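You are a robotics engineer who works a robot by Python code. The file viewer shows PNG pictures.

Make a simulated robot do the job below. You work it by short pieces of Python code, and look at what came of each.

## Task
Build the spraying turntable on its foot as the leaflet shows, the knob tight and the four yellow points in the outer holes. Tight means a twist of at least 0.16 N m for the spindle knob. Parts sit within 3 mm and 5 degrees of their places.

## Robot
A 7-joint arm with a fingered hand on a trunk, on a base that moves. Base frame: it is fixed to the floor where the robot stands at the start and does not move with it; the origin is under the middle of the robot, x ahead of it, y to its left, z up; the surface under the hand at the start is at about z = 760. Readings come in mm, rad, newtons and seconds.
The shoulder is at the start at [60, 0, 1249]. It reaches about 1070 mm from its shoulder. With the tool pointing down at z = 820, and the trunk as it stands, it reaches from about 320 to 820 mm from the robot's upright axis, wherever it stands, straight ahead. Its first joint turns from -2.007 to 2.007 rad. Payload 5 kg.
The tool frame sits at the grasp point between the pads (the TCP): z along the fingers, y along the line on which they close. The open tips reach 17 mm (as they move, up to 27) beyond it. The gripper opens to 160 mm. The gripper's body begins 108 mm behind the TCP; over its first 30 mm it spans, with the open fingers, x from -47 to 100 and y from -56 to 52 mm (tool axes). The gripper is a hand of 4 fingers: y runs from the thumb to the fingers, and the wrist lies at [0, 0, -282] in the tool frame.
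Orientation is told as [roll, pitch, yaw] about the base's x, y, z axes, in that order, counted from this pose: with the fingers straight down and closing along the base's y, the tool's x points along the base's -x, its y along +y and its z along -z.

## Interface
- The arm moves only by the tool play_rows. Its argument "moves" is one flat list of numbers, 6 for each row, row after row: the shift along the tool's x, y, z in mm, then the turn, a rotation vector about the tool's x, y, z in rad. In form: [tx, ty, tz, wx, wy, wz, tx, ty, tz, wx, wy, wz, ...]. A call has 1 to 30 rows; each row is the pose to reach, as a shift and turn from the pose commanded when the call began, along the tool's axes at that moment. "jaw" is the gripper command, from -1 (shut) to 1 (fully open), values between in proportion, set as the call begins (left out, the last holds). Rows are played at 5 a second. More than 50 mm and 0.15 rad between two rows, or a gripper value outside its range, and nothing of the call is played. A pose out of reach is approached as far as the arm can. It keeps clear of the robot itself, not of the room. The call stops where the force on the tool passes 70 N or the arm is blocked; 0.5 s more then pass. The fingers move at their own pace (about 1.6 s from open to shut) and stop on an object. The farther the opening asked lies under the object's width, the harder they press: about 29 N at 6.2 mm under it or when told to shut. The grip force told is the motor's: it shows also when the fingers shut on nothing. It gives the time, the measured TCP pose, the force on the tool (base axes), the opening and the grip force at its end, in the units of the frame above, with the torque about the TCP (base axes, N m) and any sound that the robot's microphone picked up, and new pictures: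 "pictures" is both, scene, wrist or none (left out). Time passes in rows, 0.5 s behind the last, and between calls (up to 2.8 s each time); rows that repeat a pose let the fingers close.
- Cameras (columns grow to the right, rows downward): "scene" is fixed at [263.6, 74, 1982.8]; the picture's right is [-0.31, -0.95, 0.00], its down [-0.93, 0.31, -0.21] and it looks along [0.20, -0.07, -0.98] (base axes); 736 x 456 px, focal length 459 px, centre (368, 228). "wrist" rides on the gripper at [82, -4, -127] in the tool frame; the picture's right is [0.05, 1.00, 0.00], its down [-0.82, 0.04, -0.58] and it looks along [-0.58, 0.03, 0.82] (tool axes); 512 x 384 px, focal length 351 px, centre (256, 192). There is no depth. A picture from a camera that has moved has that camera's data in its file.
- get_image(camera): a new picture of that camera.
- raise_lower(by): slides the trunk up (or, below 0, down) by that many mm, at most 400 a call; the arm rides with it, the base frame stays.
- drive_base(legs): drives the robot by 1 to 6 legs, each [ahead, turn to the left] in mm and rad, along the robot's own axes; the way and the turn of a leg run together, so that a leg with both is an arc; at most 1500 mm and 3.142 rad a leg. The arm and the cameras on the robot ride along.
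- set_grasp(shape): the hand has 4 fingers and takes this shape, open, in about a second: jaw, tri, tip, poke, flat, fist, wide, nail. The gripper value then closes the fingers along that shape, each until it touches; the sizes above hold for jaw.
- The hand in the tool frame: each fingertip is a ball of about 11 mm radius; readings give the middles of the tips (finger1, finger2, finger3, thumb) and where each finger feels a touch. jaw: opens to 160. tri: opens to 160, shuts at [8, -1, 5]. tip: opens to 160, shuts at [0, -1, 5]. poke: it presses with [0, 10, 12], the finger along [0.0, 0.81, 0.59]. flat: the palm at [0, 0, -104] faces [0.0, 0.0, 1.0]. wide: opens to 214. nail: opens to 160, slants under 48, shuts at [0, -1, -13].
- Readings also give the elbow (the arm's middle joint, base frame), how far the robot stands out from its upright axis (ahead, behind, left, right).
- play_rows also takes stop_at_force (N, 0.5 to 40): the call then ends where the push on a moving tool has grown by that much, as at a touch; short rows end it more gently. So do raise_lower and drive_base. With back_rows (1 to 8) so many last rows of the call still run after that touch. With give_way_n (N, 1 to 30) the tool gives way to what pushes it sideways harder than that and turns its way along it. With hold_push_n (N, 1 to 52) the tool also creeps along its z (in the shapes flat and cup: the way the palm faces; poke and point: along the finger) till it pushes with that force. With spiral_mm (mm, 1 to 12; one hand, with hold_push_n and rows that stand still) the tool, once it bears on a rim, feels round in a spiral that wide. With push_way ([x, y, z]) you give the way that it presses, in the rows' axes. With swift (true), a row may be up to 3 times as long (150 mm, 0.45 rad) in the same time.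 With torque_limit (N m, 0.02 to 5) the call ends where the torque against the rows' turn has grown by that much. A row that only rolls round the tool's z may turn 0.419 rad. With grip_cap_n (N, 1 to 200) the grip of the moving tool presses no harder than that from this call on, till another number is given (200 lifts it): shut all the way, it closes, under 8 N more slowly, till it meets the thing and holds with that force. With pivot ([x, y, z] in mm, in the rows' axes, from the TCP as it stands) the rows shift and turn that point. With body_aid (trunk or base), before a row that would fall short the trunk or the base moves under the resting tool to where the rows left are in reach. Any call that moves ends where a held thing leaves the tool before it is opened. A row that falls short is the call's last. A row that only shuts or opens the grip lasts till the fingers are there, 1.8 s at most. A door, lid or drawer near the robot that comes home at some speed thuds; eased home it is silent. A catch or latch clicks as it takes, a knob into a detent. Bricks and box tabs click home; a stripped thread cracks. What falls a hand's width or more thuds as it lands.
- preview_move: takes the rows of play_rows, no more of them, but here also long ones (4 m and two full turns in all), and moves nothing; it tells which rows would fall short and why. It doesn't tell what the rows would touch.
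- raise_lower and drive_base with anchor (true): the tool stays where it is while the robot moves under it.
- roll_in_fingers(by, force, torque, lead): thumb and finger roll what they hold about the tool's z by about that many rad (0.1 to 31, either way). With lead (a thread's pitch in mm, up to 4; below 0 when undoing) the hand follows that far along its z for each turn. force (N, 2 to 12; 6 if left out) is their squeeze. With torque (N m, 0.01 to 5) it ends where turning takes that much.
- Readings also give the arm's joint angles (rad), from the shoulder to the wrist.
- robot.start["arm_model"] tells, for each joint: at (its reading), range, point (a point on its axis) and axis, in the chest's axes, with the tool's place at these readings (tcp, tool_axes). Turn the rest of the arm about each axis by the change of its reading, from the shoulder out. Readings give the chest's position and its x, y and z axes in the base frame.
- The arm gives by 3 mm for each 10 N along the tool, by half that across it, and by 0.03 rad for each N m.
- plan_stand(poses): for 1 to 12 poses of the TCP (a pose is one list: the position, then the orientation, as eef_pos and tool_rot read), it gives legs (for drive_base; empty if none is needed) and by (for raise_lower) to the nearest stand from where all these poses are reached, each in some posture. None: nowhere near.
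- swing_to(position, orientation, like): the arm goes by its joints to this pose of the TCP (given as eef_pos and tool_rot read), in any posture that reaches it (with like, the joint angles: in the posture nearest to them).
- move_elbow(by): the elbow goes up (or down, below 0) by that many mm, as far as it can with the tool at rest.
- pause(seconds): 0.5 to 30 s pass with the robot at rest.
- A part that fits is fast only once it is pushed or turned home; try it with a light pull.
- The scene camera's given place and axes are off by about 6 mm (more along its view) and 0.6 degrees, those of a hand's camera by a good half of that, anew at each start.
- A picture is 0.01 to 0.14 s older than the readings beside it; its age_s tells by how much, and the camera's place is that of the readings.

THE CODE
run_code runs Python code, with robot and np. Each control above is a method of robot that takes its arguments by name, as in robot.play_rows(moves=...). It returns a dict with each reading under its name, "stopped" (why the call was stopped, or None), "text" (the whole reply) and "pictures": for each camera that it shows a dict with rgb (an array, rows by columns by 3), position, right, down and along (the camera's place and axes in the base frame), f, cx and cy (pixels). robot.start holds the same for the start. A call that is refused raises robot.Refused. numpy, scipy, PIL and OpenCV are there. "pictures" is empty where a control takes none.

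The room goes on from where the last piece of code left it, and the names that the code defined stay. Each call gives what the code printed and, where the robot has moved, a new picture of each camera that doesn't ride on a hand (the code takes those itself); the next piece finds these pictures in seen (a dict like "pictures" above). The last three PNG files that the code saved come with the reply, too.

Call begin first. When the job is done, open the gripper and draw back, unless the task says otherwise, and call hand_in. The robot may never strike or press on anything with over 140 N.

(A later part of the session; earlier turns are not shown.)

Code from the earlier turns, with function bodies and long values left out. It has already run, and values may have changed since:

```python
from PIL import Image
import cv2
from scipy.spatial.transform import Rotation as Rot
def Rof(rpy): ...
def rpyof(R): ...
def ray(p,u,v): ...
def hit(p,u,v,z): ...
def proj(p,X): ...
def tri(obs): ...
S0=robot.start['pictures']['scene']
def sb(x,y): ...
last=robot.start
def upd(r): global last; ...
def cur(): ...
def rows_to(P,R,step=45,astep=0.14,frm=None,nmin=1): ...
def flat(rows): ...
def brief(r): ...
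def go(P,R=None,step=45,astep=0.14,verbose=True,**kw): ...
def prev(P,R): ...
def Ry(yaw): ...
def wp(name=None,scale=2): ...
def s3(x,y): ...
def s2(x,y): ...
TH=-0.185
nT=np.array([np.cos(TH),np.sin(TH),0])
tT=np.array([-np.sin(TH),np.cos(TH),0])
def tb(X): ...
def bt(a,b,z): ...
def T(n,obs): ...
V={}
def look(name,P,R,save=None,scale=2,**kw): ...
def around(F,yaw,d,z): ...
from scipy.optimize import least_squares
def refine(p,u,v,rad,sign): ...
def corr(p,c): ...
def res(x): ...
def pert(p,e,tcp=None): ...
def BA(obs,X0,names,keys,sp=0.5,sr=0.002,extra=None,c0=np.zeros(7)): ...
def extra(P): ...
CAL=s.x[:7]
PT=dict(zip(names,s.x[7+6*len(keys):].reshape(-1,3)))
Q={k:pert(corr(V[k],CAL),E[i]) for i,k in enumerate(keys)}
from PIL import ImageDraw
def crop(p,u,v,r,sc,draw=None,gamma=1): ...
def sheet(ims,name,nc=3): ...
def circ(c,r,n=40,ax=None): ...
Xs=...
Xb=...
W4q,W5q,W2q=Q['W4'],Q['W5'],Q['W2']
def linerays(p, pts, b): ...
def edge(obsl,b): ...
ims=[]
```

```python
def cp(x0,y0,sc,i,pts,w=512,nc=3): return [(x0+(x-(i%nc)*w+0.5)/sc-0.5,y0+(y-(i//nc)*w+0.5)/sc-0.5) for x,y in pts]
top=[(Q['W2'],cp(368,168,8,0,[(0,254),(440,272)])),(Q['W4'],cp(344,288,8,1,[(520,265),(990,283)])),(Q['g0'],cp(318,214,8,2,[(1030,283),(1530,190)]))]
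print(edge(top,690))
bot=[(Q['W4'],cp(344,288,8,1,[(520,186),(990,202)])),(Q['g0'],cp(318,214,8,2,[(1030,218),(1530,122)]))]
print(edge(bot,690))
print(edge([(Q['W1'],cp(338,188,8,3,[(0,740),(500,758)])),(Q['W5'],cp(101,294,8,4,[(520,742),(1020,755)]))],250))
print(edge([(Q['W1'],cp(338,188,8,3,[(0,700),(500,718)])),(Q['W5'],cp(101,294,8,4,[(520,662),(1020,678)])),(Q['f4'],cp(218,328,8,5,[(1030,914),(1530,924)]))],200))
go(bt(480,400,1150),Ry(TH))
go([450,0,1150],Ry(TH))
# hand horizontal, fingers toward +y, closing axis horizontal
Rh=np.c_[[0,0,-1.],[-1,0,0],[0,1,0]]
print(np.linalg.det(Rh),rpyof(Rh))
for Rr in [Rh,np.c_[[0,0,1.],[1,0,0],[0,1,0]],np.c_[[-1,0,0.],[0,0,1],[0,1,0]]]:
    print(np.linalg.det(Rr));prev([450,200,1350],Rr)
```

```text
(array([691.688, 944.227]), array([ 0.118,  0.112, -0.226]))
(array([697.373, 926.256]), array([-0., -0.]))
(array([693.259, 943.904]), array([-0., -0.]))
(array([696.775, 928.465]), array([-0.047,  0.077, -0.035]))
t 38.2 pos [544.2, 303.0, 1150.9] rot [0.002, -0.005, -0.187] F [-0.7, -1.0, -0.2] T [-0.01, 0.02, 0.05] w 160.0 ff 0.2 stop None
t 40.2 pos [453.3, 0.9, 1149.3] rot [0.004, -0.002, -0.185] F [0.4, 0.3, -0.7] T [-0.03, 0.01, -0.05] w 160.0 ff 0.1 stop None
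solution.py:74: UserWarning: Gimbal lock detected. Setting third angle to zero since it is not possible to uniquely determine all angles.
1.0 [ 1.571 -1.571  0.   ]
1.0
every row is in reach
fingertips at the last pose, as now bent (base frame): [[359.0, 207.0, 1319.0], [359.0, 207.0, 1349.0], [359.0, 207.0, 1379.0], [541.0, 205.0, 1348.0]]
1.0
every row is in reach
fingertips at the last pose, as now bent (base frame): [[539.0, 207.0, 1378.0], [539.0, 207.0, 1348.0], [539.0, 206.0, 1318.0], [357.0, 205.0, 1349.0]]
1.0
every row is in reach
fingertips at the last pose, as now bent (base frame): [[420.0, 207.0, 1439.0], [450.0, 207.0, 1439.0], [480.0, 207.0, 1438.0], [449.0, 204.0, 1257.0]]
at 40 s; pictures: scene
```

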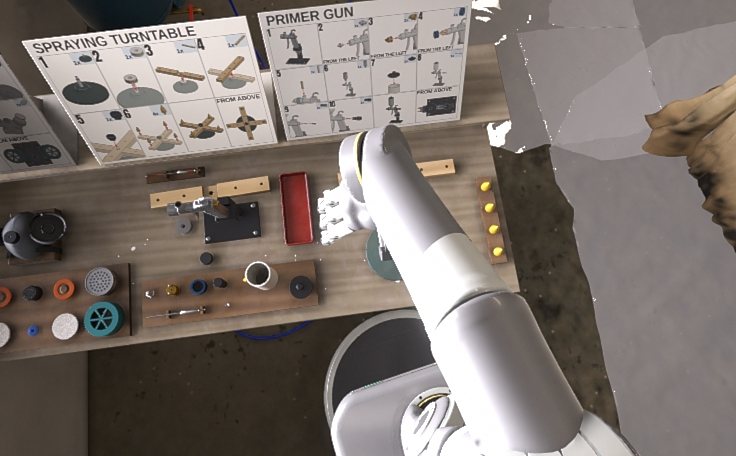

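```python
import warnings;warnings.filterwarnings('ignore')
Rh=np.c_[[0,0,-1.],[-1,0,0],[0,1,0]]
prev([400,260,1420],Rh)
go([400,260,1420],Rh)
def sp(): return robot.get_image(camera='scene')['pictures']['scene']
def handview(axes='yz'):
    p=sp();P,R=cur()
    # orthographic-like resample in the tool plane
    ys=np.arange(-150,150,0.5);zs=np.arange(-360,40,0.5)
    Y,Z=np.meshgrid(ys,zs)
    X=P+Y[...,None]*R[:,1 if axes=='yz' else 0]+Z[...,None]*R[:,2]
    d=X-p['position'];u=p['cx']+p['f']*(d@p['right'])/(d@p['along']);v=p['cy']+p['f']*(d@p['down'])/(d@p['along'])
    a=cv2.remap(p['rgb'],u.astype(np.float32),v.astype(np.float32),cv2.INTER_CUBIC)
    im=Image.fromarray(a);dr=ImageDraw.Draw(im)
    for y in range(-100,101,50): dr.line([((y+150)*2,0),((y+150)*2,800)],fill=(255,0,0));dr.text(((y+150)*2+2,2),str(y),fill='yellow')
    for z in range(-350,1,50): dr.line([(0,(z+360)*2),(600,(z+360)*2)],fill=(255,0,0));dr.text((2,(z+360)*2+2),str(z),fill='yellow')
    for t in last['fingertips']:
        yy=t[1 if axes=='yz' else 0];dr.ellipse([(yy-11+150)*2,(t[2]-11+360)*2,(yy+11+150)*2,(t[2]+11+360)*2],outline='cyan')
    return im
def jaw(j,n=1,**kw):
    r=upd(robot.play_rows(moves=[0.]*6*n,jaw=float(j),**kw));print('jaw',round(j,3),'w',r['grip_width'],'ff',r['finger_force'],r['fingertips'],r['stopped']);return r
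def jw(w): return w/80-1
ims=[]
jaw(jw(60));ims.append(handview())
upd(robot.set_grasp(shape='tip'));print(last['fingertips']);jaw(jw(60));ims.append(handview());w1=wp()
upd(robot.set_grasp(shape='nail'));print(last['fingertips']);jaw(jw(45));ims.append(handview());w2=wp()
sheet(ims,'a.png')
sheet([Image.fromarray(w['rgb']).resize((768,576),Image.BICUBIC) for w in (w1,w2)],'b.png')
```

```text
every row is in reach
fingertips at the last pose, as now bent (base frame): [[310.0, 267.0, 1389.0], [310.0, 267.0, 1419.0], [310.0, 267.0, 1449.0], [492.0, 265.0, 1418.0]]
t 45.9 pos [399.8, 260.6, 1419.2] rot [0.153, -1.562, 1.415] F [0.1, -0.4, 0.3] T [0.0, 0.01, -0.05] w 160.0 ff 0.0 stop None
jaw -0.25 w 59.7 ff 0.1 [[30.0, 39.5, 5.7], [1.0, 39.0, 5.8], [-30.1, 39.3, 6.0], [-0.3, -43.5, 4.0]] None
[[30.3, 121.8, -12.4], [0.0, 90.8, 7.7], [-29.6, 121.9, -12.2], [-0.3, -90.8, 5.0]]
jaw -0.25 w 60.7 ff 0.1 [[30.4, 122.8, -14.6], [-0.2, 39.8, 6.2], [-30.0, 124.1, -13.8], [-0.7, -42.9, 4.5]] None
[[29.5, 122.9, -12.8], [0.0, 89.9, 5.9], [-30.0, 124.1, -13.8], [-0.3, -91.0, 5.9]]
jaw -0.438 w 42.7 ff 0.1 [[29.8, 121.6, -12.0], [0.3, 32.7, -12.4], [-29.6, 121.7, -12.6], [0.6, -35.4, -14.4]] None
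at 55 s; pictures: scene, a.png, b.png
```

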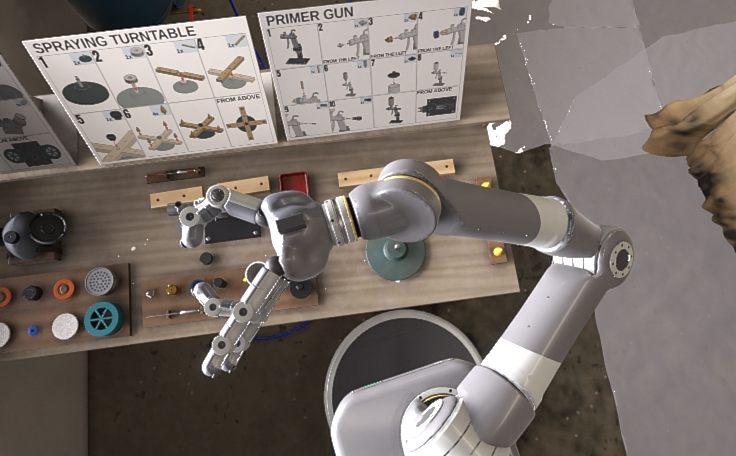

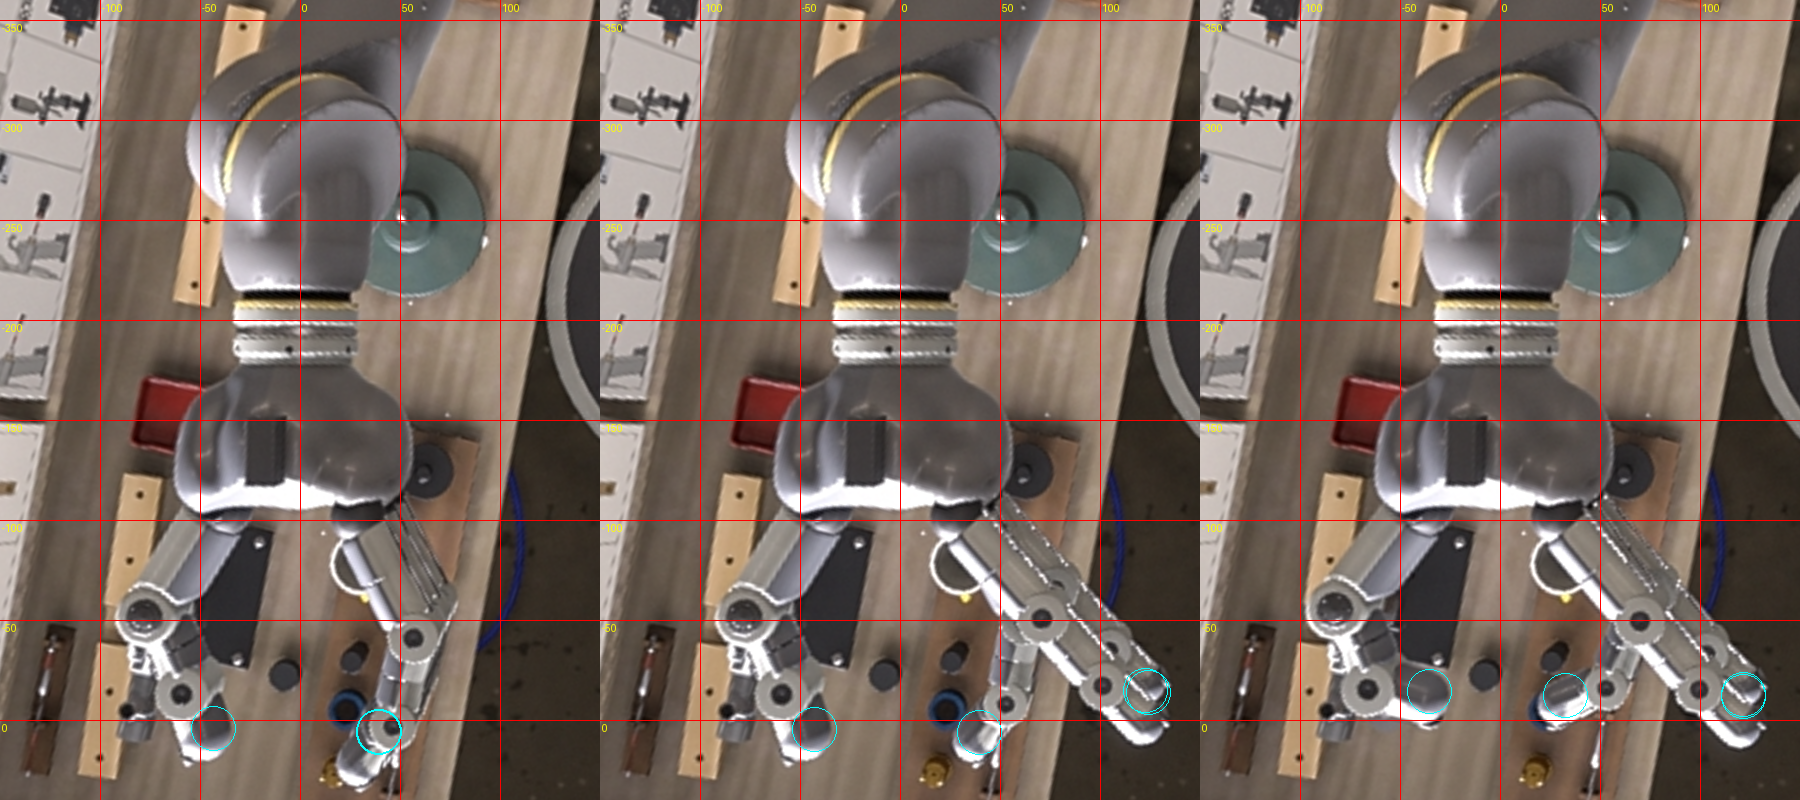

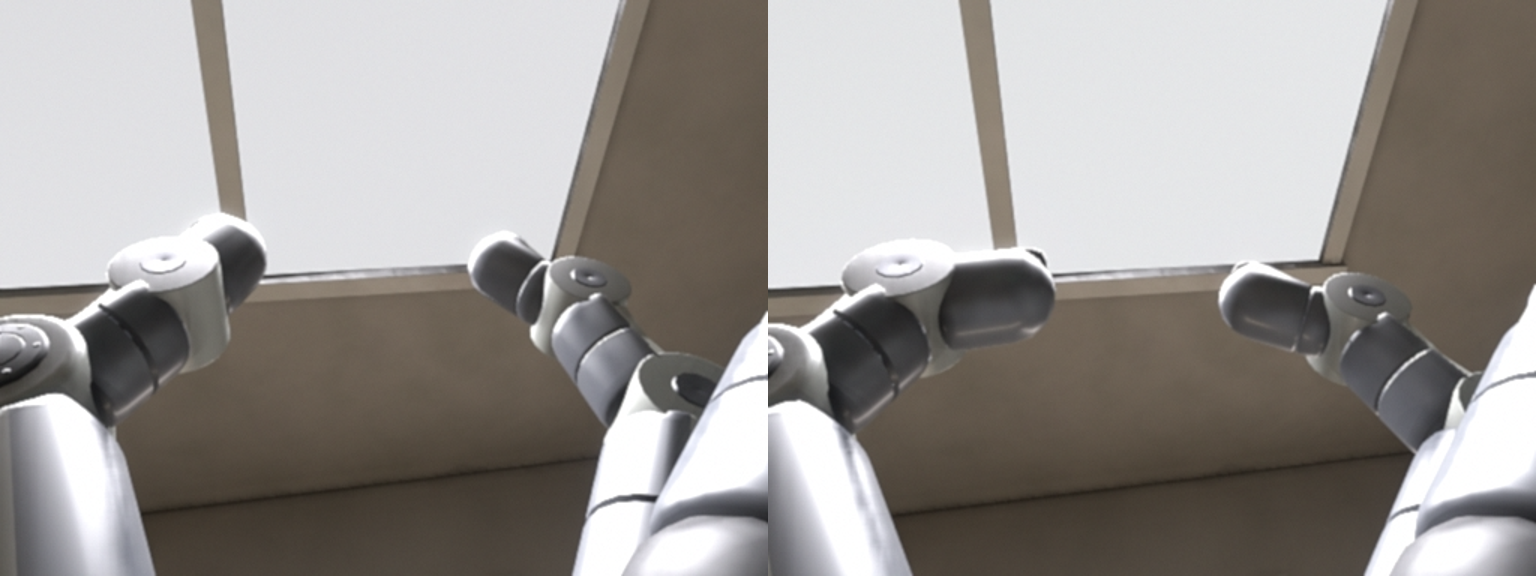

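```python
upd(robot.set_grasp(shape='tip'));jaw(jw(56))
go([400,0,1200],Ry(TH))
for z in [0,200,300,400,500]:
    pts=np.array([hit(S0,u,v,z)[:2] for u,v in [(325,385),(347,331),(405,310),(465,333),(484,365),(332,430)]])
    A=np.c_[2*pts,np.ones(len(pts))];c=np.linalg.lstsq(A,(pts**2).sum(1),rcond=None)[0]
    print(z,c[:2],np.sqrt(c[2]+c[0]**2+c[1]**2))
for u,v in [(237,332),(250,337),(270,339),(290,333),(310,322)]: print(tb(hit(S0,u,v,5)))
for z in (0,760): print(tb(hit(S0,88,360,z)),tb(hit(S0,88,455,z)))
Image.fromarray(S0['rgb']).crop((0,256,520,456)).resize((1560,600),Image.BICUBIC).point(lambda x:255*(x/255)**0.6).save('a.png')
print(last['text'])
```

```text
jaw -0.3 w 56.8 ff 0.0 [[30.5, 121.9, -12.3], [-0.5, 37.9, 5.8], [-30.2, 120.1, -10.9], [-0.3, -41.9, 3.7]] None
t 62.6 pos [400.4, -1.1, 1199.8] rot [0.002, 0.003, -0.185] F [0.5, 0.1, -0.1] T [-0.01, 0.02, -0.05] w 56.8 ff 0.1 stop None
0 [-26.549   2.166] 338.74926209527166
200 [2.718 9.412] 304.5804843975441
300 [17.351 13.035] 287.4960955486802
400 [31.984 16.657] 270.4117066998165
500 [46.618 20.28 ] 253.32731785095257
[304.023 668.62    5.   ]
[276.379 616.088   5.   ]
[257.143 533.715   5.   ]
[270.437 448.34    5.   ]
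[304.321 360.316   5.   ]
[ 272.815 1292.343    0.   ] [ -95.179 1293.565    0.   ]
[262.342 843.458 760.   ] [ 35.398 844.212 760.   ]
time_s: 62.6
eef_pos: [400.4, -1.1, 1199.8]
tool_rot: [0.002, 0.003, -0.185]
contact_force: [0.5, 0.1, -0.1]
torque: [-0.01, 0.02, -0.05]
grip_width: 56.8
finger_force: 0.1
shape: tip
fingertips: [[30.9, 125.6, -15.3], [-0.5, 37.9, 5.8], [-30.2, 120.1, -10.9], [0.0, -41.9, 3.0]]
joint angles: [1.632, 0.628, 1.993, 2.232, -1.028, 1.496, -1.169]
elbow: [82.7, -218.0, 1572.5]
joints allow a turn about the tool's z of: [4.363, -1.92]
trunk travel left (down, up): [-858.0, 132.0]
robot x, y, heading: [2.1, 1.6, 0.004]
stands out: [466.0, 302.0, 345.0, 345.0]
chest position: [0.3, -0.0, 1248.6]
chest axes: [[1.0, 0.0, 0.0], [0.0, 1.0, 0.0004], [0.0, -0.0004, 1.0]]
at 63 s; pictures: scene, a.png
```

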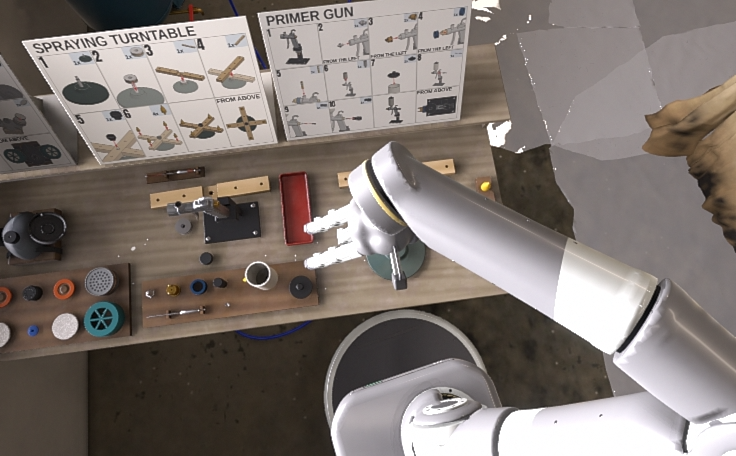

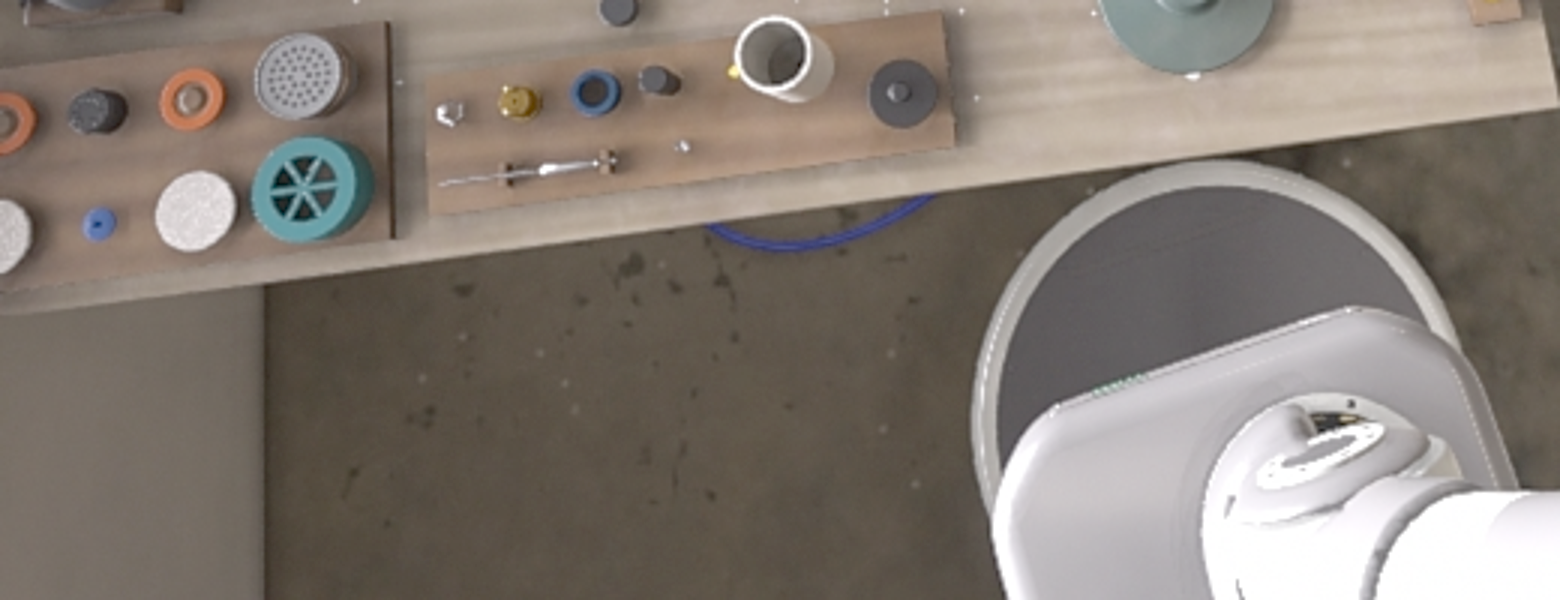

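```python
r=upd(robot.drive_base(legs=[[0,1.44],[240,0],[0,-1.54]]))
print(r['text'])
```

```text
time_s: 71.8
eef_pos: [425.7, 195.1, 1201.0]
tool_rot: [-0.002, 0.003, -0.285]
contact_force: [-0.5, 0.6, 0.1]
torque: [0.02, -0.01, -0.02]
grip_width: 56.8
finger_force: 0.1
shape: tip
fingertips: [[30.9, 125.6, -15.3], [-0.5, 37.9, 5.8], [-30.2, 120.1, -10.9], [0.0, -41.9, 3.0]]
joint angles: [1.632, 0.627, 1.995, 2.232, -1.031, 1.497, -1.169]
elbow: [85.6, 15.5, 1573.3]
trunk travel left (down, up): [-858.0, 132.0]
robot x, y, heading: [29.2, 240.0, -0.1]
stands out: [466.0, 302.0, 345.0, 345.0]
chest position: [28.5, 238.0, 1248.9]
chest axes: [[0.9947, -0.103, -0.0003], [0.103, 0.9947, 0.0], [0.0003, 0.0, 1.0]]
at 72 s; pictures: scene
```

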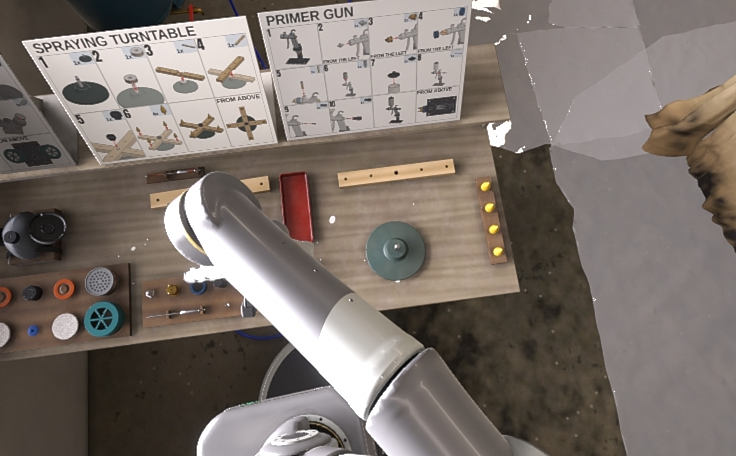

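```python
ZT=762.9
BOX={'shelf':(690,1000,-250,1500,924,946),'gunbody':(546,582,412,534,945,982),'guntop':(550,580,412,511,945,1020),'trigger':(554,576,483,510,870,950),
'post':(545,620,396,460,700,950),'plate':(522,622,366,520,700,773),'barB':(633,684,333,655,700,783),'needle':(710,745,508,672,700,792),
'knob':(461,495,496,530,700,781),'board1':(300,448,225,690,700,780),'items1':(380,428,380,680,700,830),'cup':(360,445,305,390,700,935),
'board2':(290,492,710,1300,700,830),'mask':(470,660,800,1050,700,930),'tray':(495,715,228,312,700,795),'barA':(628,674,-177,146,700,783)}
def seg(a,b,r,n=5): return [np.r_[np.array(a,float)*(1-t)+np.array(b,float)*t,r] for t in np.linspace(0,1,n)]
def hand(shape,w):
    S=[]
    xs=[0] if shape=='tip' else [-30,0,30]
    mj=(57+(w-60)*0.3,-42)
    for x in xs:
        S+=seg((x,w/2+10,6),(x,w/2+22,-8),11,3)+seg((x,w/2+22,-8),(x,)+mj,12,4)+seg((x,)+mj,(x,30,-100),13)
    if shape=='tip':
        for x in (-30,30): S+=seg((x,30,-100),(x,124,-13),12,10)
    S+=seg((0,-w/2-13,4),(0,-w/2-30,-13),13,3)+seg((0,-w/2-30,-13),(0,-78-(w-60)*0.15,-52),15,4)+seg((0,-78-(w-60)*0.15,-52),(0,-40,-105),16)
    for x in (-30,-15,0,15,30):
        for y in (-38,-19,0,17,34):
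            for z in (-125,-147): S.append(np.array([x,y,z,20.]))
    S+=seg((50,-4,-135),(84,-4,-127),22,3)
    S+=seg((0,0,-170),(0,0,-212),32)+seg((0,0,-225),(0,0,-250),39,3)+seg((0,0,-285),(0,0,-310),58,2)
    return np.array(S)
def clear(P,R,S,skip=(),full=False):
    X=P+S[:,:3]@R.T;Xt=np.c_[X@nT,X@tT,X[:,2]];out={}
    for n,b in BOX.items():
        if n in skip: continue
        lo=np.array(b[0::2]);hi=np.array(b[1::2]);d=np.linalg.norm(np.maximum(np.maximum(lo-Xt,Xt-hi),0),axis=1)-S[:,3];out[n]=d.min()
    n_=np.array([-252.,162.]);n_/=np.linalg.norm(n_)
    m=Xt[:,2]>946
    if m.any(): out['leaflet']=((Xt[m][:,[0,2]]-[697,948])@n_-S[m,3]).min()
    if full: return {k:round(float(v),1) for k,v in sorted(out.items(),key=lambda kv:kv[1])[:5]},round(float((X[:,2]-S[:,3]-ZT).min()),1)
    return min(out.values())
def Rt(yaw,pitch=0,roll=0):
    # yaw relative to the bench; pitch about the closing axis, roll about tool x
    return Ry(TH+yaw)@Rot.from_rotvec([0,pitch,0]).as_matrix()@Rot.from_rotvec([roll,0,0]).as_matrix()
BEAR=bt(573.8,571.3,0)
S=hand('tip',54);out=[]
for yaw in np.arange(-3.1,3.15,0.15):
    for pitch in np.arange(-0.35,0.36,0.05):
        R=Rt(yaw,pitch);P=BEAR+[0,0,ZT+12.5]-R[:,2]*5
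        c=clear(P,R,S);c2=min(clear(P-R[:,2]*d,R,S) for d in (20,40,60,80))
        out.append((min(c,30),c2,yaw,pitch))
out.sort(key=lambda o:-min(o[0],o[1]))
for o in out[:25]:
    R=Rt(o[2],o[3]);P=BEAR+[0,0,ZT+12.5]-R[:,2]*5
    print(np.round(o,2),clear(P,R,S,full=True),tb(-R[:,2]))
```

```text
[ 7.6  18.46 -0.85 -0.35] ({'barB': 7.6, 'plate': 11.5, 'gunbody': 18.2, 'needle': 18.4, 'knob': 19.3}, 0.4) [-0.226  0.258  0.939]
[ 6.85 12.97 -0.7  -0.35] ({'plate': 6.9, 'barB': 7.6, 'gunbody': 12.5, 'knob': 22.8, 'trigger': 26.1}, 0.4) [-0.262  0.221  0.939]
[ 6.46 11.66 -0.85 -0.3 ] ({'barB': 6.5, 'gunbody': 11.1, 'plate': 11.3, 'needle': 17.2, 'knob': 20.1}, 0.5) [-0.195  0.222  0.955]
[ 5.96  5.77 -0.7  -0.3 ] ({'gunbody': 6.0, 'barB': 6.5, 'plate': 6.7, 'trigger': 20.4, 'knob': 24.0}, 0.5) [-0.226  0.19   0.955]
[ 4.7   3.88 -0.85 -0.25] ({'gunbody': 4.7, 'barB': 5.3, 'plate': 11.0, 'needle': 16.0, 'trigger': 20.0}, 0.5) [-0.163  0.186  0.969]
[ 3.25  7.21 -0.55 -0.35] ({'plate': 3.3, 'gunbody': 7.1, 'barB': 10.2, 'trigger': 20.0, 'guntop': 26.7}, 0.4) [-0.292  0.179  0.939]
[ 0.81  0.34 -0.4  -0.35] ({'plate': 0.8, 'gunbody': 2.1, 'trigger': 14.2, 'barB': 17.4, 'guntop': 20.5}, 0.4) [-0.316  0.134  0.939]
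[0.34 0.97 2.6  0.3 ] ({'knob': 0.3, 'post': 0.7, 'gunbody': 3.0, 'trigger': 3.7, 'plate': 6.4}, 0.5) [-0.253  0.152  0.955]
[ 0.2  13.3  -1.   -0.35] ({'barB': 0.2, 'needle': 10.6, 'plate': 17.1, 'knob': 18.6, 'gunbody': 23.9}, 0.4) [-0.185  0.289  0.939]
[-0.09 14.04 -1.   -0.3 ] ({'barB': -0.1, 'needle': 9.4, 'gunbody': 16.6, 'plate': 16.7, 'knob': 18.8}, 0.5) [-0.16   0.249  0.955]
[ 0.29 -0.2   0.35  0.3 ] ({'plate': 0.3, 'gunbody': 6.4, 'trigger': 15.2, 'shelf': 16.2, 'guntop': 20.5}, 0.5) [0.278 0.101 0.955]
[-0.22  1.47 -1.   -0.2 ] ({'barB': -0.2, 'gunbody': 3.2, 'needle': 7.2, 'plate': 15.9, 'knob': 19.1}, 0.5) [-0.107  0.167  0.98 ]
[-0.24  9.88 -1.   -0.25] ({'barB': -0.2, 'needle': 8.3, 'gunbody': 9.5, 'plate': 16.3, 'knob': 18.9}, 0.5) [-0.134  0.208  0.969]
[-0.67  4.43 -1.6  -0.1 ] ({'needle': -0.7, 'barB': -0.5, 'gunbody': 7.4, 'trigger': 24.4, 'guntop': 28.1}, 0.5) [0.003 0.1   0.995]
[-0.69  7.95 -1.6  -0.15] ({'needle': -0.7, 'barB': -0.6, 'gunbody': 13.8, 'trigger': 31.1, 'guntop': 35.4}, 0.5) [0.004 0.149 0.989]
[-0.71  6.45 -1.6  -0.2 ] ({'needle': -0.7, 'barB': -0.6, 'gunbody': 20.8, 'trigger': 37.7, 'knob': 37.8}, 0.5) [0.006 0.199 0.98 ]
[-0.73  4.96 -1.6  -0.25] ({'needle': -0.7, 'barB': -0.7, 'gunbody': 28.2, 'knob': 38.6, 'plate': 39.0}, 0.5) [0.007 0.247 0.969]
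[ 1.35 -0.73 -0.55 -0.3 ] ({'gunbody': 1.3, 'plate': 3.2, 'barB': 8.9, 'trigger': 15.0, 'guntop': 20.8}, 0.5) [-0.252  0.154  0.955]
[-0.74  0.95  0.2   0.3 ] ({'plate': -0.7, 'gunbody': 2.0, 'trigger': 10.0, 'guntop': 15.1, 'shelf': 18.5}, 0.5) [0.29  0.059 0.955]
[-0.75  6.15 -2.05 -0.15] ({'needle': -0.8, 'barB': 2.7, 'gunbody': 7.9, 'plate': 22.0, 'trigger': 23.3}, 0.5) [0.069 0.133 0.989]
[-1.04  5.29 -2.05 -0.2 ] ({'needle': -1.0, 'barB': 3.1, 'gunbody': 14.3, 'plate': 22.5, 'trigger': 29.9}, 0.5) [0.092 0.176 0.98 ]
[-1.11  3.5  -1.6  -0.3 ] ({'barB': -1.1, 'needle': -0.7, 'gunbody': 35.8, 'plate': 38.9, 'knob': 39.3}, 0.5) [0.009 0.295 0.955]
[-1.26  1.76 -2.2  -0.15] ({'barB': -1.3, 'gunbody': 4.2, 'needle': 4.9, 'plate': 16.5, 'trigger': 18.2}, 0.5) [0.088 0.121 0.989]
[-1.28  0.4   0.05  0.35] ({'plate': -1.3, 'gunbody': 4.2, 'trigger': 9.0, 'guntop': 14.8, 'leaflet': 16.1}, 0.4) [0.342 0.017 0.939]
[-1.29  3.32 -2.05 -0.25] ({'needle': -1.3, 'barB': 1.8, 'gunbody': 21.4, 'plate': 22.8, 'shelf': 36.0}, 0.5) [0.114 0.22  0.969]
at 72 s; pictures: none, as the robot has not moved
```

```python
def pathclear(P,R,skip=(),frm=None,w=None,shape=None):
    p0,Rc=frm if frm else cur();S=hand(shape or last['shape'],w or last['grip_width'])
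    wv=Rot.from_matrix(Rc.T@R).as_rotvec();best=(1e9,)
    for t in np.linspace(0,1,30):
        Pi=p0+(np.array(P)-p0)*t;Ri=Rc@Rot.from_rotvec(wv*t).as_matrix()
        c=clear(Pi,Ri,S,skip)
        if c<best[0]: best=(c,t,clear(Pi,Ri,S,skip,True))
    return best
def sgo(P,R=None,skip=(),margin=8,**kw):
    if R is None: R=cur()[1]
    b=pathclear(P,R,skip)
    if b[0]<margin: raise Exception(f'too close {b}')
    pv=robot.preview_move(moves=flat(rows_to(P,R)[:30]))['text']
    if not pv.startswith('every row'): raise Exception(pv)
    return go(P,R,**kw)
def snap(name,save=None,scale=2,wait=0.6):
    if wait: upd(robot.pause(seconds=wait))
    p=wp(save,scale);p['tcp']=cur();V[name]=p;Q[name]=corr(p,CAL);return Q[name]
Rb=Rt(-0.8,-0.38);Pb=BEAR+[0,0,ZT+12.5]-Rb[:,2]*5
print(clear(Pb,Rb,hand('tip',52),full=True))
sgo(bt(480,640,1120),Rb)
sgo(Pb-Rb[:,2]*110,Rb)
snap('b0','a.png',3);print(last['text'])
```

```text
({'barB': 8.2, 'plate': 10.6, 'knob': 20.0, 'gunbody': 20.6, 'needle': 22.4}, 0.4)
t 74.4 pos [591.5, 540.0, 1121.4] rot [-0.006, -0.38, -0.991] F [0.2, -0.2, 0.7] T [0.03, 0.0, 0.03] w 56.8 ff 0.0 stop None
t 76.1 pos [647.2, 495.0, 880.2] rot [0.005, -0.382, -0.988] F [-0.3, 0.3, 0.8] T [0.02, -0.01, 0.0] w 56.8 ff 0.0 stop None
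time_s: 76.7
eef_pos: [649.5, 494.6, 880.9]
tool_rot: [0.006, -0.381, -0.978]
contact_force: [0.1, 0.4, 0.5]
mean force: [0.11, 0.31, -0.18]
torque: [-0.01, -0.01, -0.01]
grip_width: 56.8
finger_force: 0.1
shape: tip
fingertips: [[30.9, 125.6, -15.3], [-0.5, 37.9, 5.8], [-30.2, 120.1, -10.9], [0.0, -41.9, 3.0]]
joint angles: [-0.197, 1.164, 0.777, 1.52, -1.702, 1.339, 0.44]
elbow: [451.3, 293.1, 1376.9]
trunk travel left (down, up): [-858.0, 132.0]
robot x, y, heading: [29.1, 240.0, -0.1]
stands out: [716.0, 302.0, 463.0, 345.0]
chest position: [28.1, 238.3, 1247.5]
chest axes: [[0.9947, -0.103, -0.0002], [0.103, 0.9947, -0.0002], [0.0002, 0.0002, 1.0]]
at 77 s; pictures: scene, a.png
```

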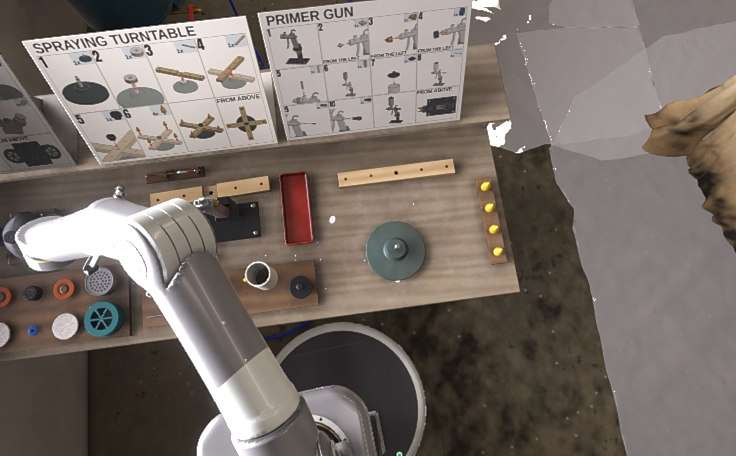

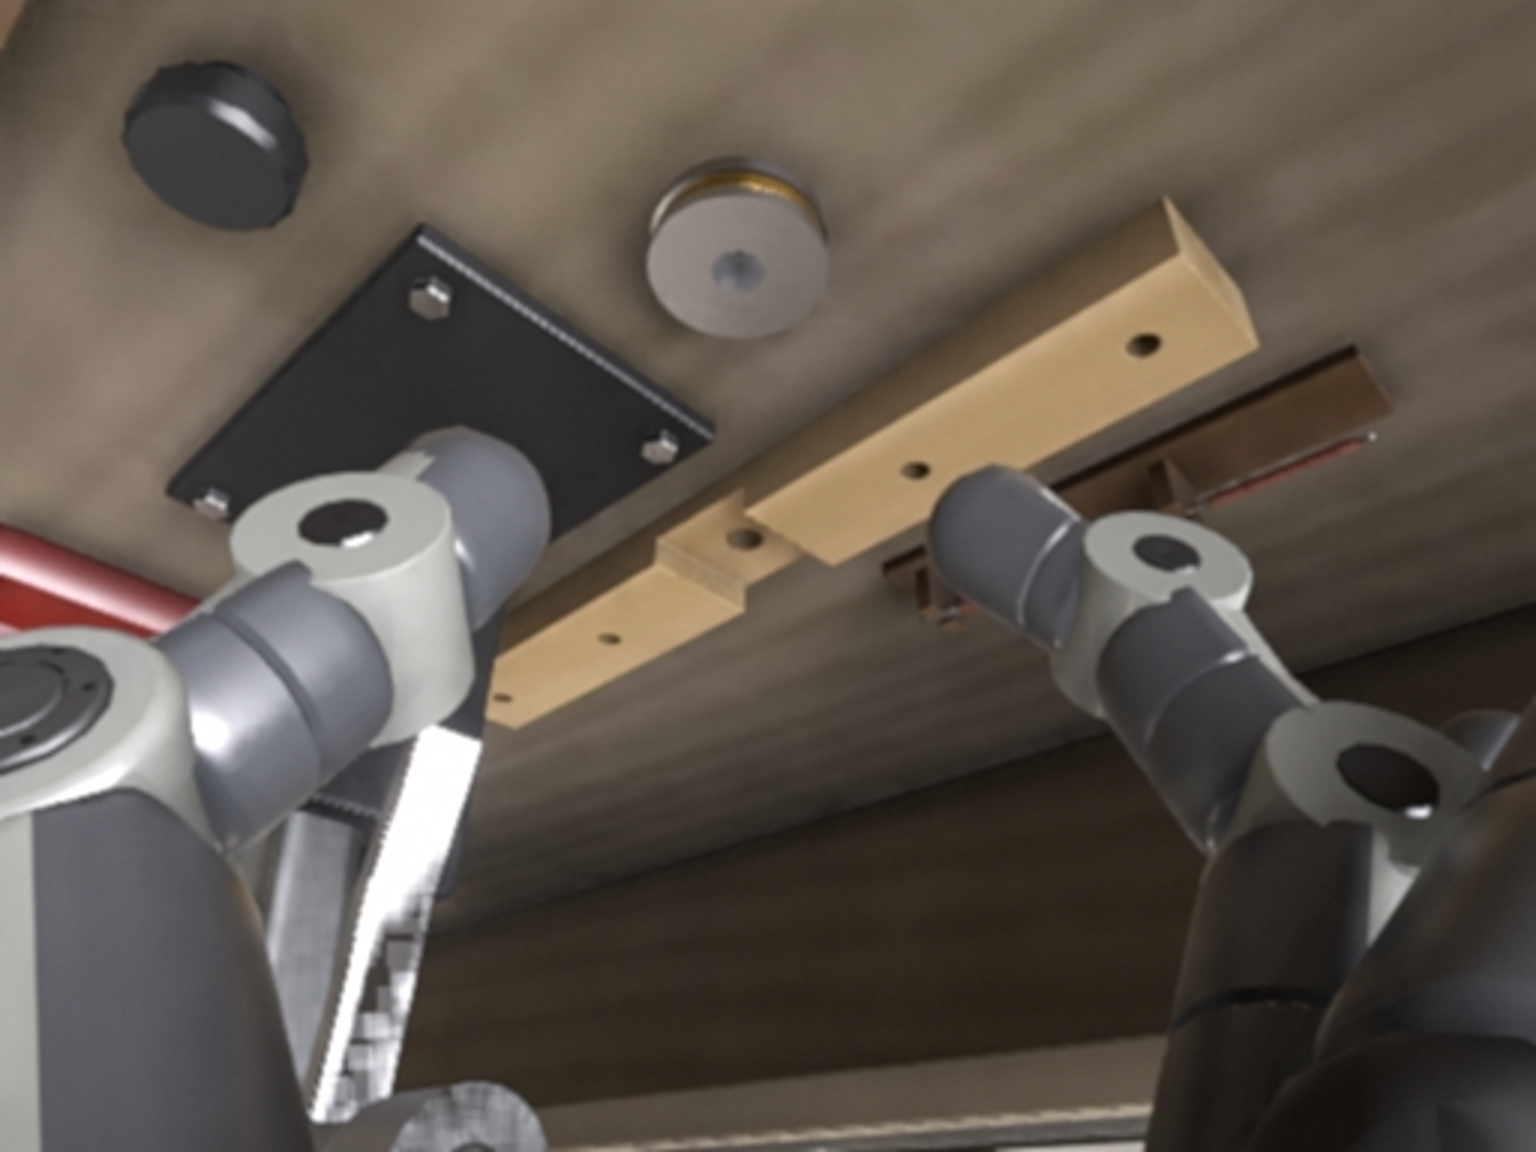

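```python
from scipy.ndimage import map_coordinates,gaussian_filter
from scipy.optimize import minimize
def projN(p,X):
    d=np.asarray(X,float)-p['position'];z=d@p['along']
    return np.c_[p['cx']+p['f']*(d@p['right'])/z,p['cy']+p['f']*(d@p['down'])/z]
def edgepts(p,pts3,rng=3,closed=True,mask=None):
    uv=projN(p,pts3);t=np.gradient(uv,axis=0);t/=np.linalg.norm(t,axis=1)[:,None];n=np.c_[-t[:,1],t[:,0]]
    s=np.arange(-rng,rng+.01,0.1);P=uv[:,None]+n[:,None]*s[None,:,None]
    g=0
    for ch in range(3):
        a=map_coordinates(gaussian_filter(p['rgb'][:,:,ch].astype(float),0.6),[P[...,1],P[...,0]],order=3,mode='nearest');g=g+np.gradient(a,axis=1)**2
    i=g.argmax(1);ok=(i>0)&(i<len(s)-1)
    return P[np.arange(len(uv)),i],np.sqrt(g.max(1))*10,ok
def fitcirc(p,c,r,ax=None,rng=3,fix=None,sel=None,it=2,n=72):
    # circle in a horizontal plane at c's height (z fixed), or radius fixed if fix='r'
    c=np.array(c,float)
    for _ in range(it):
        pts=circ(c,r,n)[:-1];uv,g,ok=edgepts(p,pts,rng)
        if sel is not None: ok&=sel(projN(p,pts))
        uv=uv[ok]
        def res(x):
            z=x[2] if fix=='r' else c[2];rr=r if fix=='r' else x[2]
            H=np.array([hit(p,u,v,z) for u,v in uv]);return np.linalg.norm(H[:,:2]-x[:2],axis=1)-rr
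        s=least_squares(res,np.r_[c[:2],c[2] if fix=='r' else r],loss='cauchy',f_scale=0.15)
        c[:2]=s.x[:2]
        if fix=='r': c[2]=s.x[2]
        else: r=s.x[2]
    return c,r,np.median(abs(s.fun)),ok.sum()
q=Q['b0']
for n,pt in {'B5':(1143,345),'B4':(916,470),'B1':(503,697)}.items(): print(n,hit(q,*refine(q,*s3(*pt),7,-1),782.46)-PT[n])
X=T('bearing',[(W4q,*s3(800,467)),(W5q,*s3(1151,511)),(W2q,*s2(604,161)),(Q['g0'],*s3(631,335)),(q,*s3(738,270))])
c,r_,e,n=fitcirc(q,X,21);print(c,r_,e,n,tb(c))
print(fitcirc(q,X,6.3,rng=2))
Xk=T('knob',[(W4q,*s3(669,254)),(W5q,*s3(1075,306)),(W2q,*s2(544,32)),(q,*s3(207,166))])
sheet([crop(q,*proj(q,c),42,8,[(circ(c,r_),'red'),(circ([c[0],c[1],ZT],r_),'blue'),(circ(c,6.3),'red')]),crop(q,*proj(q,Xk-[0,0,5]),42,8,[(circ(Xk,17),'red'),(circ(Xk-[0,0,10],17),'green'),(circ([Xk[0],Xk[1],ZT],10),'blue')],gamma=0.7)],'a.png')
```

```text
B5 [-0.574  1.638 -0.001]
B4 [-0.252  1.439 -0.003]
B1 [-8.307 -1.658  0.028]
bearing [669.765 456.076 774.174] table [574.442 571.494 774.174] [array([0.2, 0.6]), array([-0.4, -0. ]), array([0.2, 0.2]), array([-0.2, -0.5]), array([-0.5, -0.5])]
[670.39  455.468 774.174] 21.351514427434708 0.08895895871751236 69 [575.169 571.012 774.174]
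(array([670.493, 455.407, 774.174]), np.float64(6.1752340521142), np.float64(0.09300998036574093), np.int64(65))
knob [563.678 416.434 781.567] table [477.458 513.015 781.567] [array([-0.2,  0.1]), array([0.2, 0.2]), array([-0.1, -0.7]), array([1. , 0.3])]
at 77 s; pictures: a.png
```

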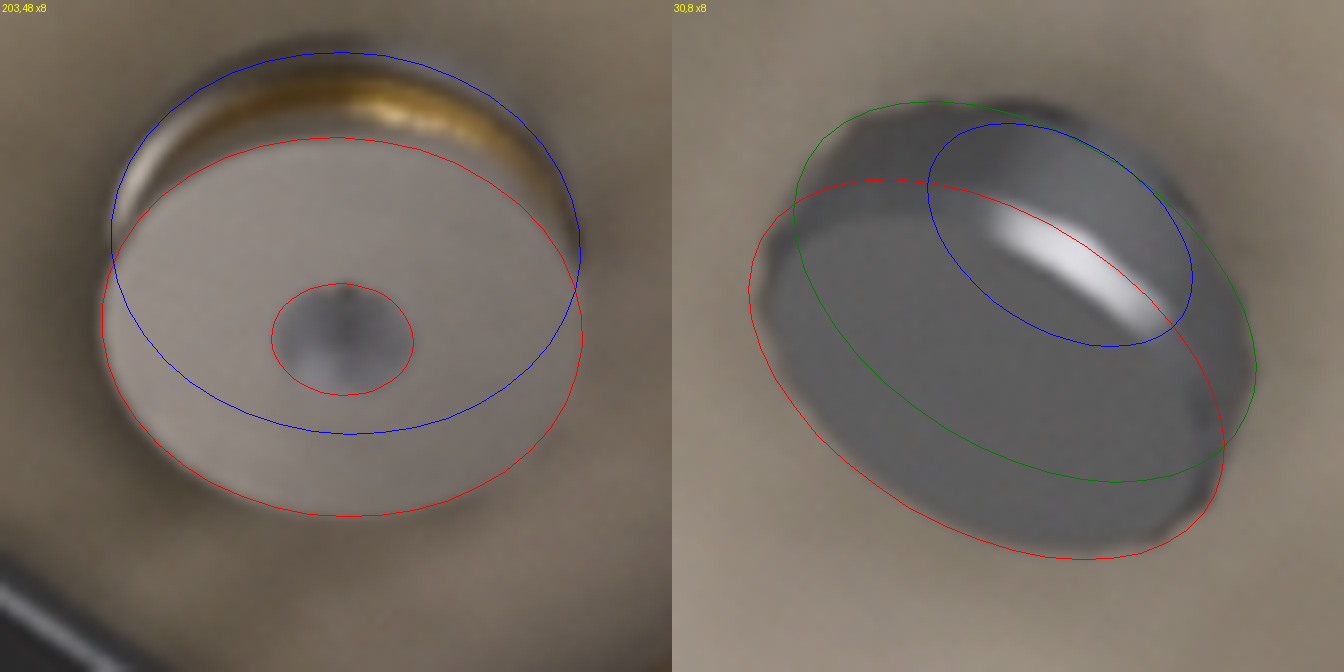

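```python
BEAR=np.array([670.2,455.6,0])
Pb=BEAR+[0,0,ZT+12.5]-Rb[:,2]*5+Rb[:,1]*1
sgo(Pb-Rb[:,2]*25,Rb,margin=4,step=20)
q=snap('b1','a.png',2)
c,r_,e,n=fitcirc(q,[670.3,455.5,774.5],21.3,rng=4);print(c,r_,e,n)
print(fitcirc(q,c,21.0,fix='r'))
P,R=cur();print(R.T@(c-P));print(last['text'])
```

```text
t 78.0 pos [664.2, 465.3, 803.1] rot [0.004, -0.383, -0.986] F [0.3, 0.3, -0.6] T [0.0, -0.01, 0.0] w 56.8 ff 0.1 stop None
[668.516 456.426 774.5  ] 21.422313622745488 0.07146688939691614 65
(array([666.985, 458.721, 776.858]), 21.0, np.float64(0.09299016362199453), np.int64(66))
[ 1.662 -1.317 30.588]
time_s: 78.6
eef_pos: [664.0, 465.3, 803.5]
tool_rot: [0.006, -0.383, -0.986]
contact_force: [-0.3, 0.5, 0.8]
mean force: [0.07, 0.5, -0.11]
torque: [0.02, 0.0, 0.01]
grip_width: 56.8
finger_force: 0.0
shape: tip
fingertips: [[30.9, 125.6, -15.3], [-0.5, 37.9, 5.8], [-30.2, 120.1, -10.9], [0.0, -41.9, 3.0]]
joint angles: [-0.185, 1.3, 0.71, 1.447, -1.763, 1.244, 0.485]
elbow: [462.4, 290.1, 1323.4]
trunk travel left (down, up): [-858.0, 132.0]
robot x, y, heading: [29.1, 240.0, -0.1]
stands out: [736.0, 302.0, 435.0, 345.0]
chest position: [28.0, 238.2, 1247.7]
chest axes: [[0.9947, -0.103, -0.0001], [0.103, 0.9947, -0.0002], [0.0001, 0.0002, 1.0]]
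at 79 s; pictures: scene, a.png
```

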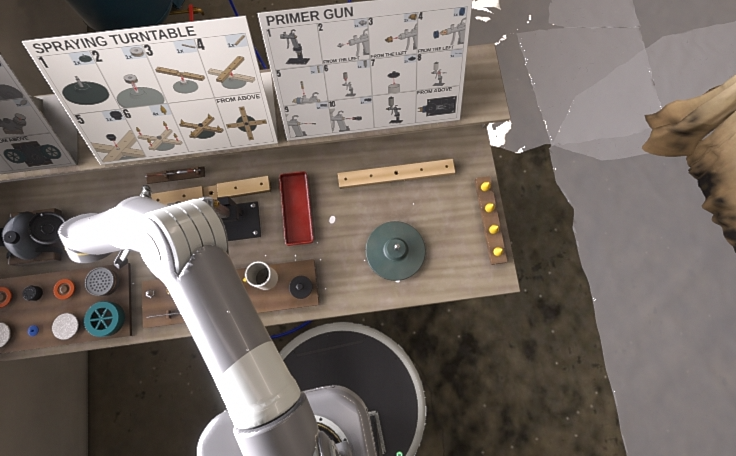

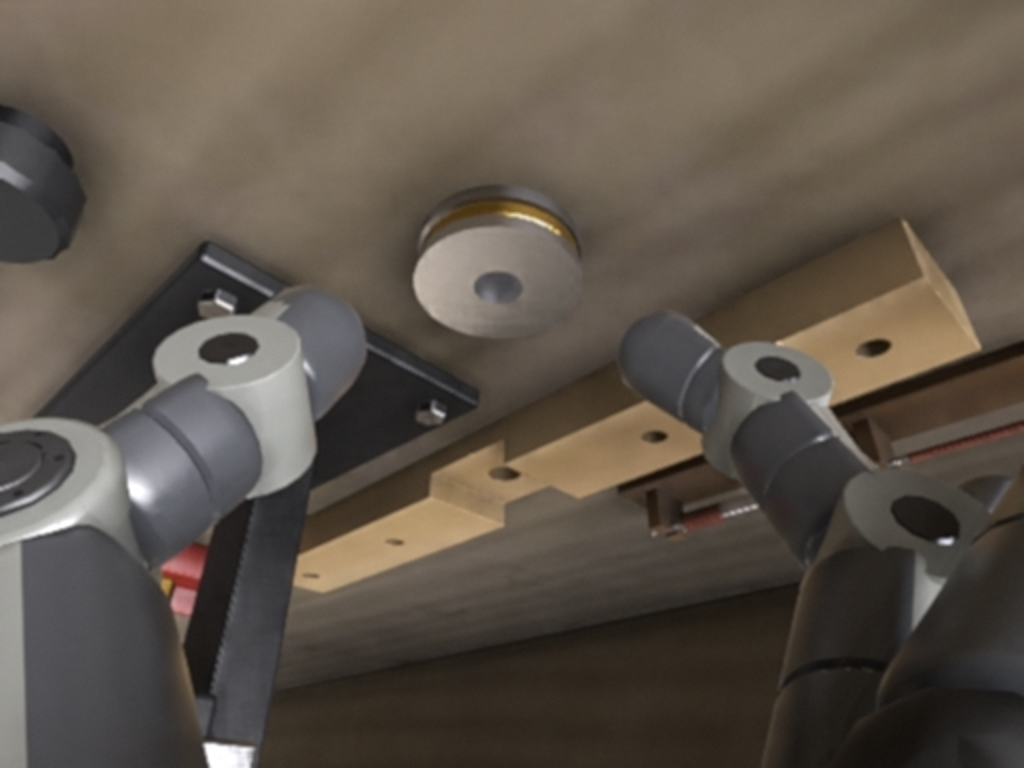

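```python
def ball(p,c,r): return circ(c,r,40,ax=np.array(c)-p['position'])
def tipsdraw(q):
    P,R=q['tcp'];f=last['fingertips']
    return [(ball(q,P+R@np.array(f[1]),11),'cyan'),(ball(q,P+R@np.array(f[3]),13),'cyan')]
def view(q,name,draw=[],x0=96,y0=60,w=320,h=220,sc=4,gamma=1):
    a=q['rgb']
    if gamma!=1: a=(255*(a/255.)**gamma).astype(np.uint8)
    im=Image.fromarray(a).crop((x0,y0,x0+w,y0+h)).resize((w*sc,h*sc),Image.BICUBIC);d=ImageDraw.Draw(im)
    for pts,col in draw:
        uv=[tuple(x) for x in (projN(q,pts)-[x0,y0]+0.5)*sc-0.5]
        if len(uv)==1: d.ellipse([uv[0][0]-2,uv[0][1]-2,uv[0][0]+2,uv[0][1]+2],fill=col)
        else: d.line(uv,fill=col,width=1)
    d.text((2,2),f'{x0},{y0} x{sc}',fill='yellow')
    if name: im.save(name)
    return im
BEAR=np.array([669.4,455.7,0])
Pb=BEAR+[0,0,ZT+12.5]-Rb[:,2]*5+Rb[:,1]*1
go(Pb+[0,0,8],Rb,step=10)
r=go(Pb+[0,0,-6],Rb,step=1.5,stop_at_force=2.5)
q=snap('b2');print(last['text'])
view(q,'a.png',tipsdraw(q)+[(circ(BEAR+[0,0,774.5],21.3),'red')])
```

```text
t 79.5 pos [669.2, 458.4, 787.7] rot [-0.002, -0.375, -0.985] F [-0.1, -0.7, -0.8] T [0.0, 0.02, 0.02] w 56.8 ff 0.1 stop None
t 81.6 pos [668.0, 458.0, 780.3] rot [-0.003, -0.376, -0.984] F [-0.1, -0.9, 1.4] T [-0.01, 0.02, 0.03] w 56.6 ff 0.0 stop stopped in row 8: the force on the tool changed by as much as was asked; the commanded pose now lies on the row's line, as far along as the tool got
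time_s: 82.2
eef_pos: [668.1, 458.1, 780.3]
tool_rot: [-0.003, -0.376, -0.984]
contact_force: [0.0, -0.2, -0.3]
mean force: [0.13, -0.17, 0.61]
torque: [0.0, 0.01, 0.02]
grip_width: 56.3
finger_force: 0.0
shape: tip
fingertips: [[30.9, 125.6, -15.3], [-0.5, 37.9, 5.8], [-30.2, 120.1, -10.9], [0.0, -41.9, 3.0]]
touch: [-, -, -, [8.3, -45.9, 18.5]]
joint angles: [-0.187, 1.342, 0.691, 1.412, -1.765, 1.216, 0.48]
elbow: [467.7, 289.1, 1305.5]
trunk travel left (down, up): [-857.0, 133.0]
robot x, y, heading: [29.1, 240.0, -0.1]
stands out: [741.0, 302.0, 428.0, 345.0]
chest position: [27.9, 238.2, 1247.7]
chest axes: [[0.9947, -0.103, 0.0], [0.103, 0.9947, -0.0001], [0.0001, 0.0001, 1.0]]
at 82 s; pictures: scene, a.png
```

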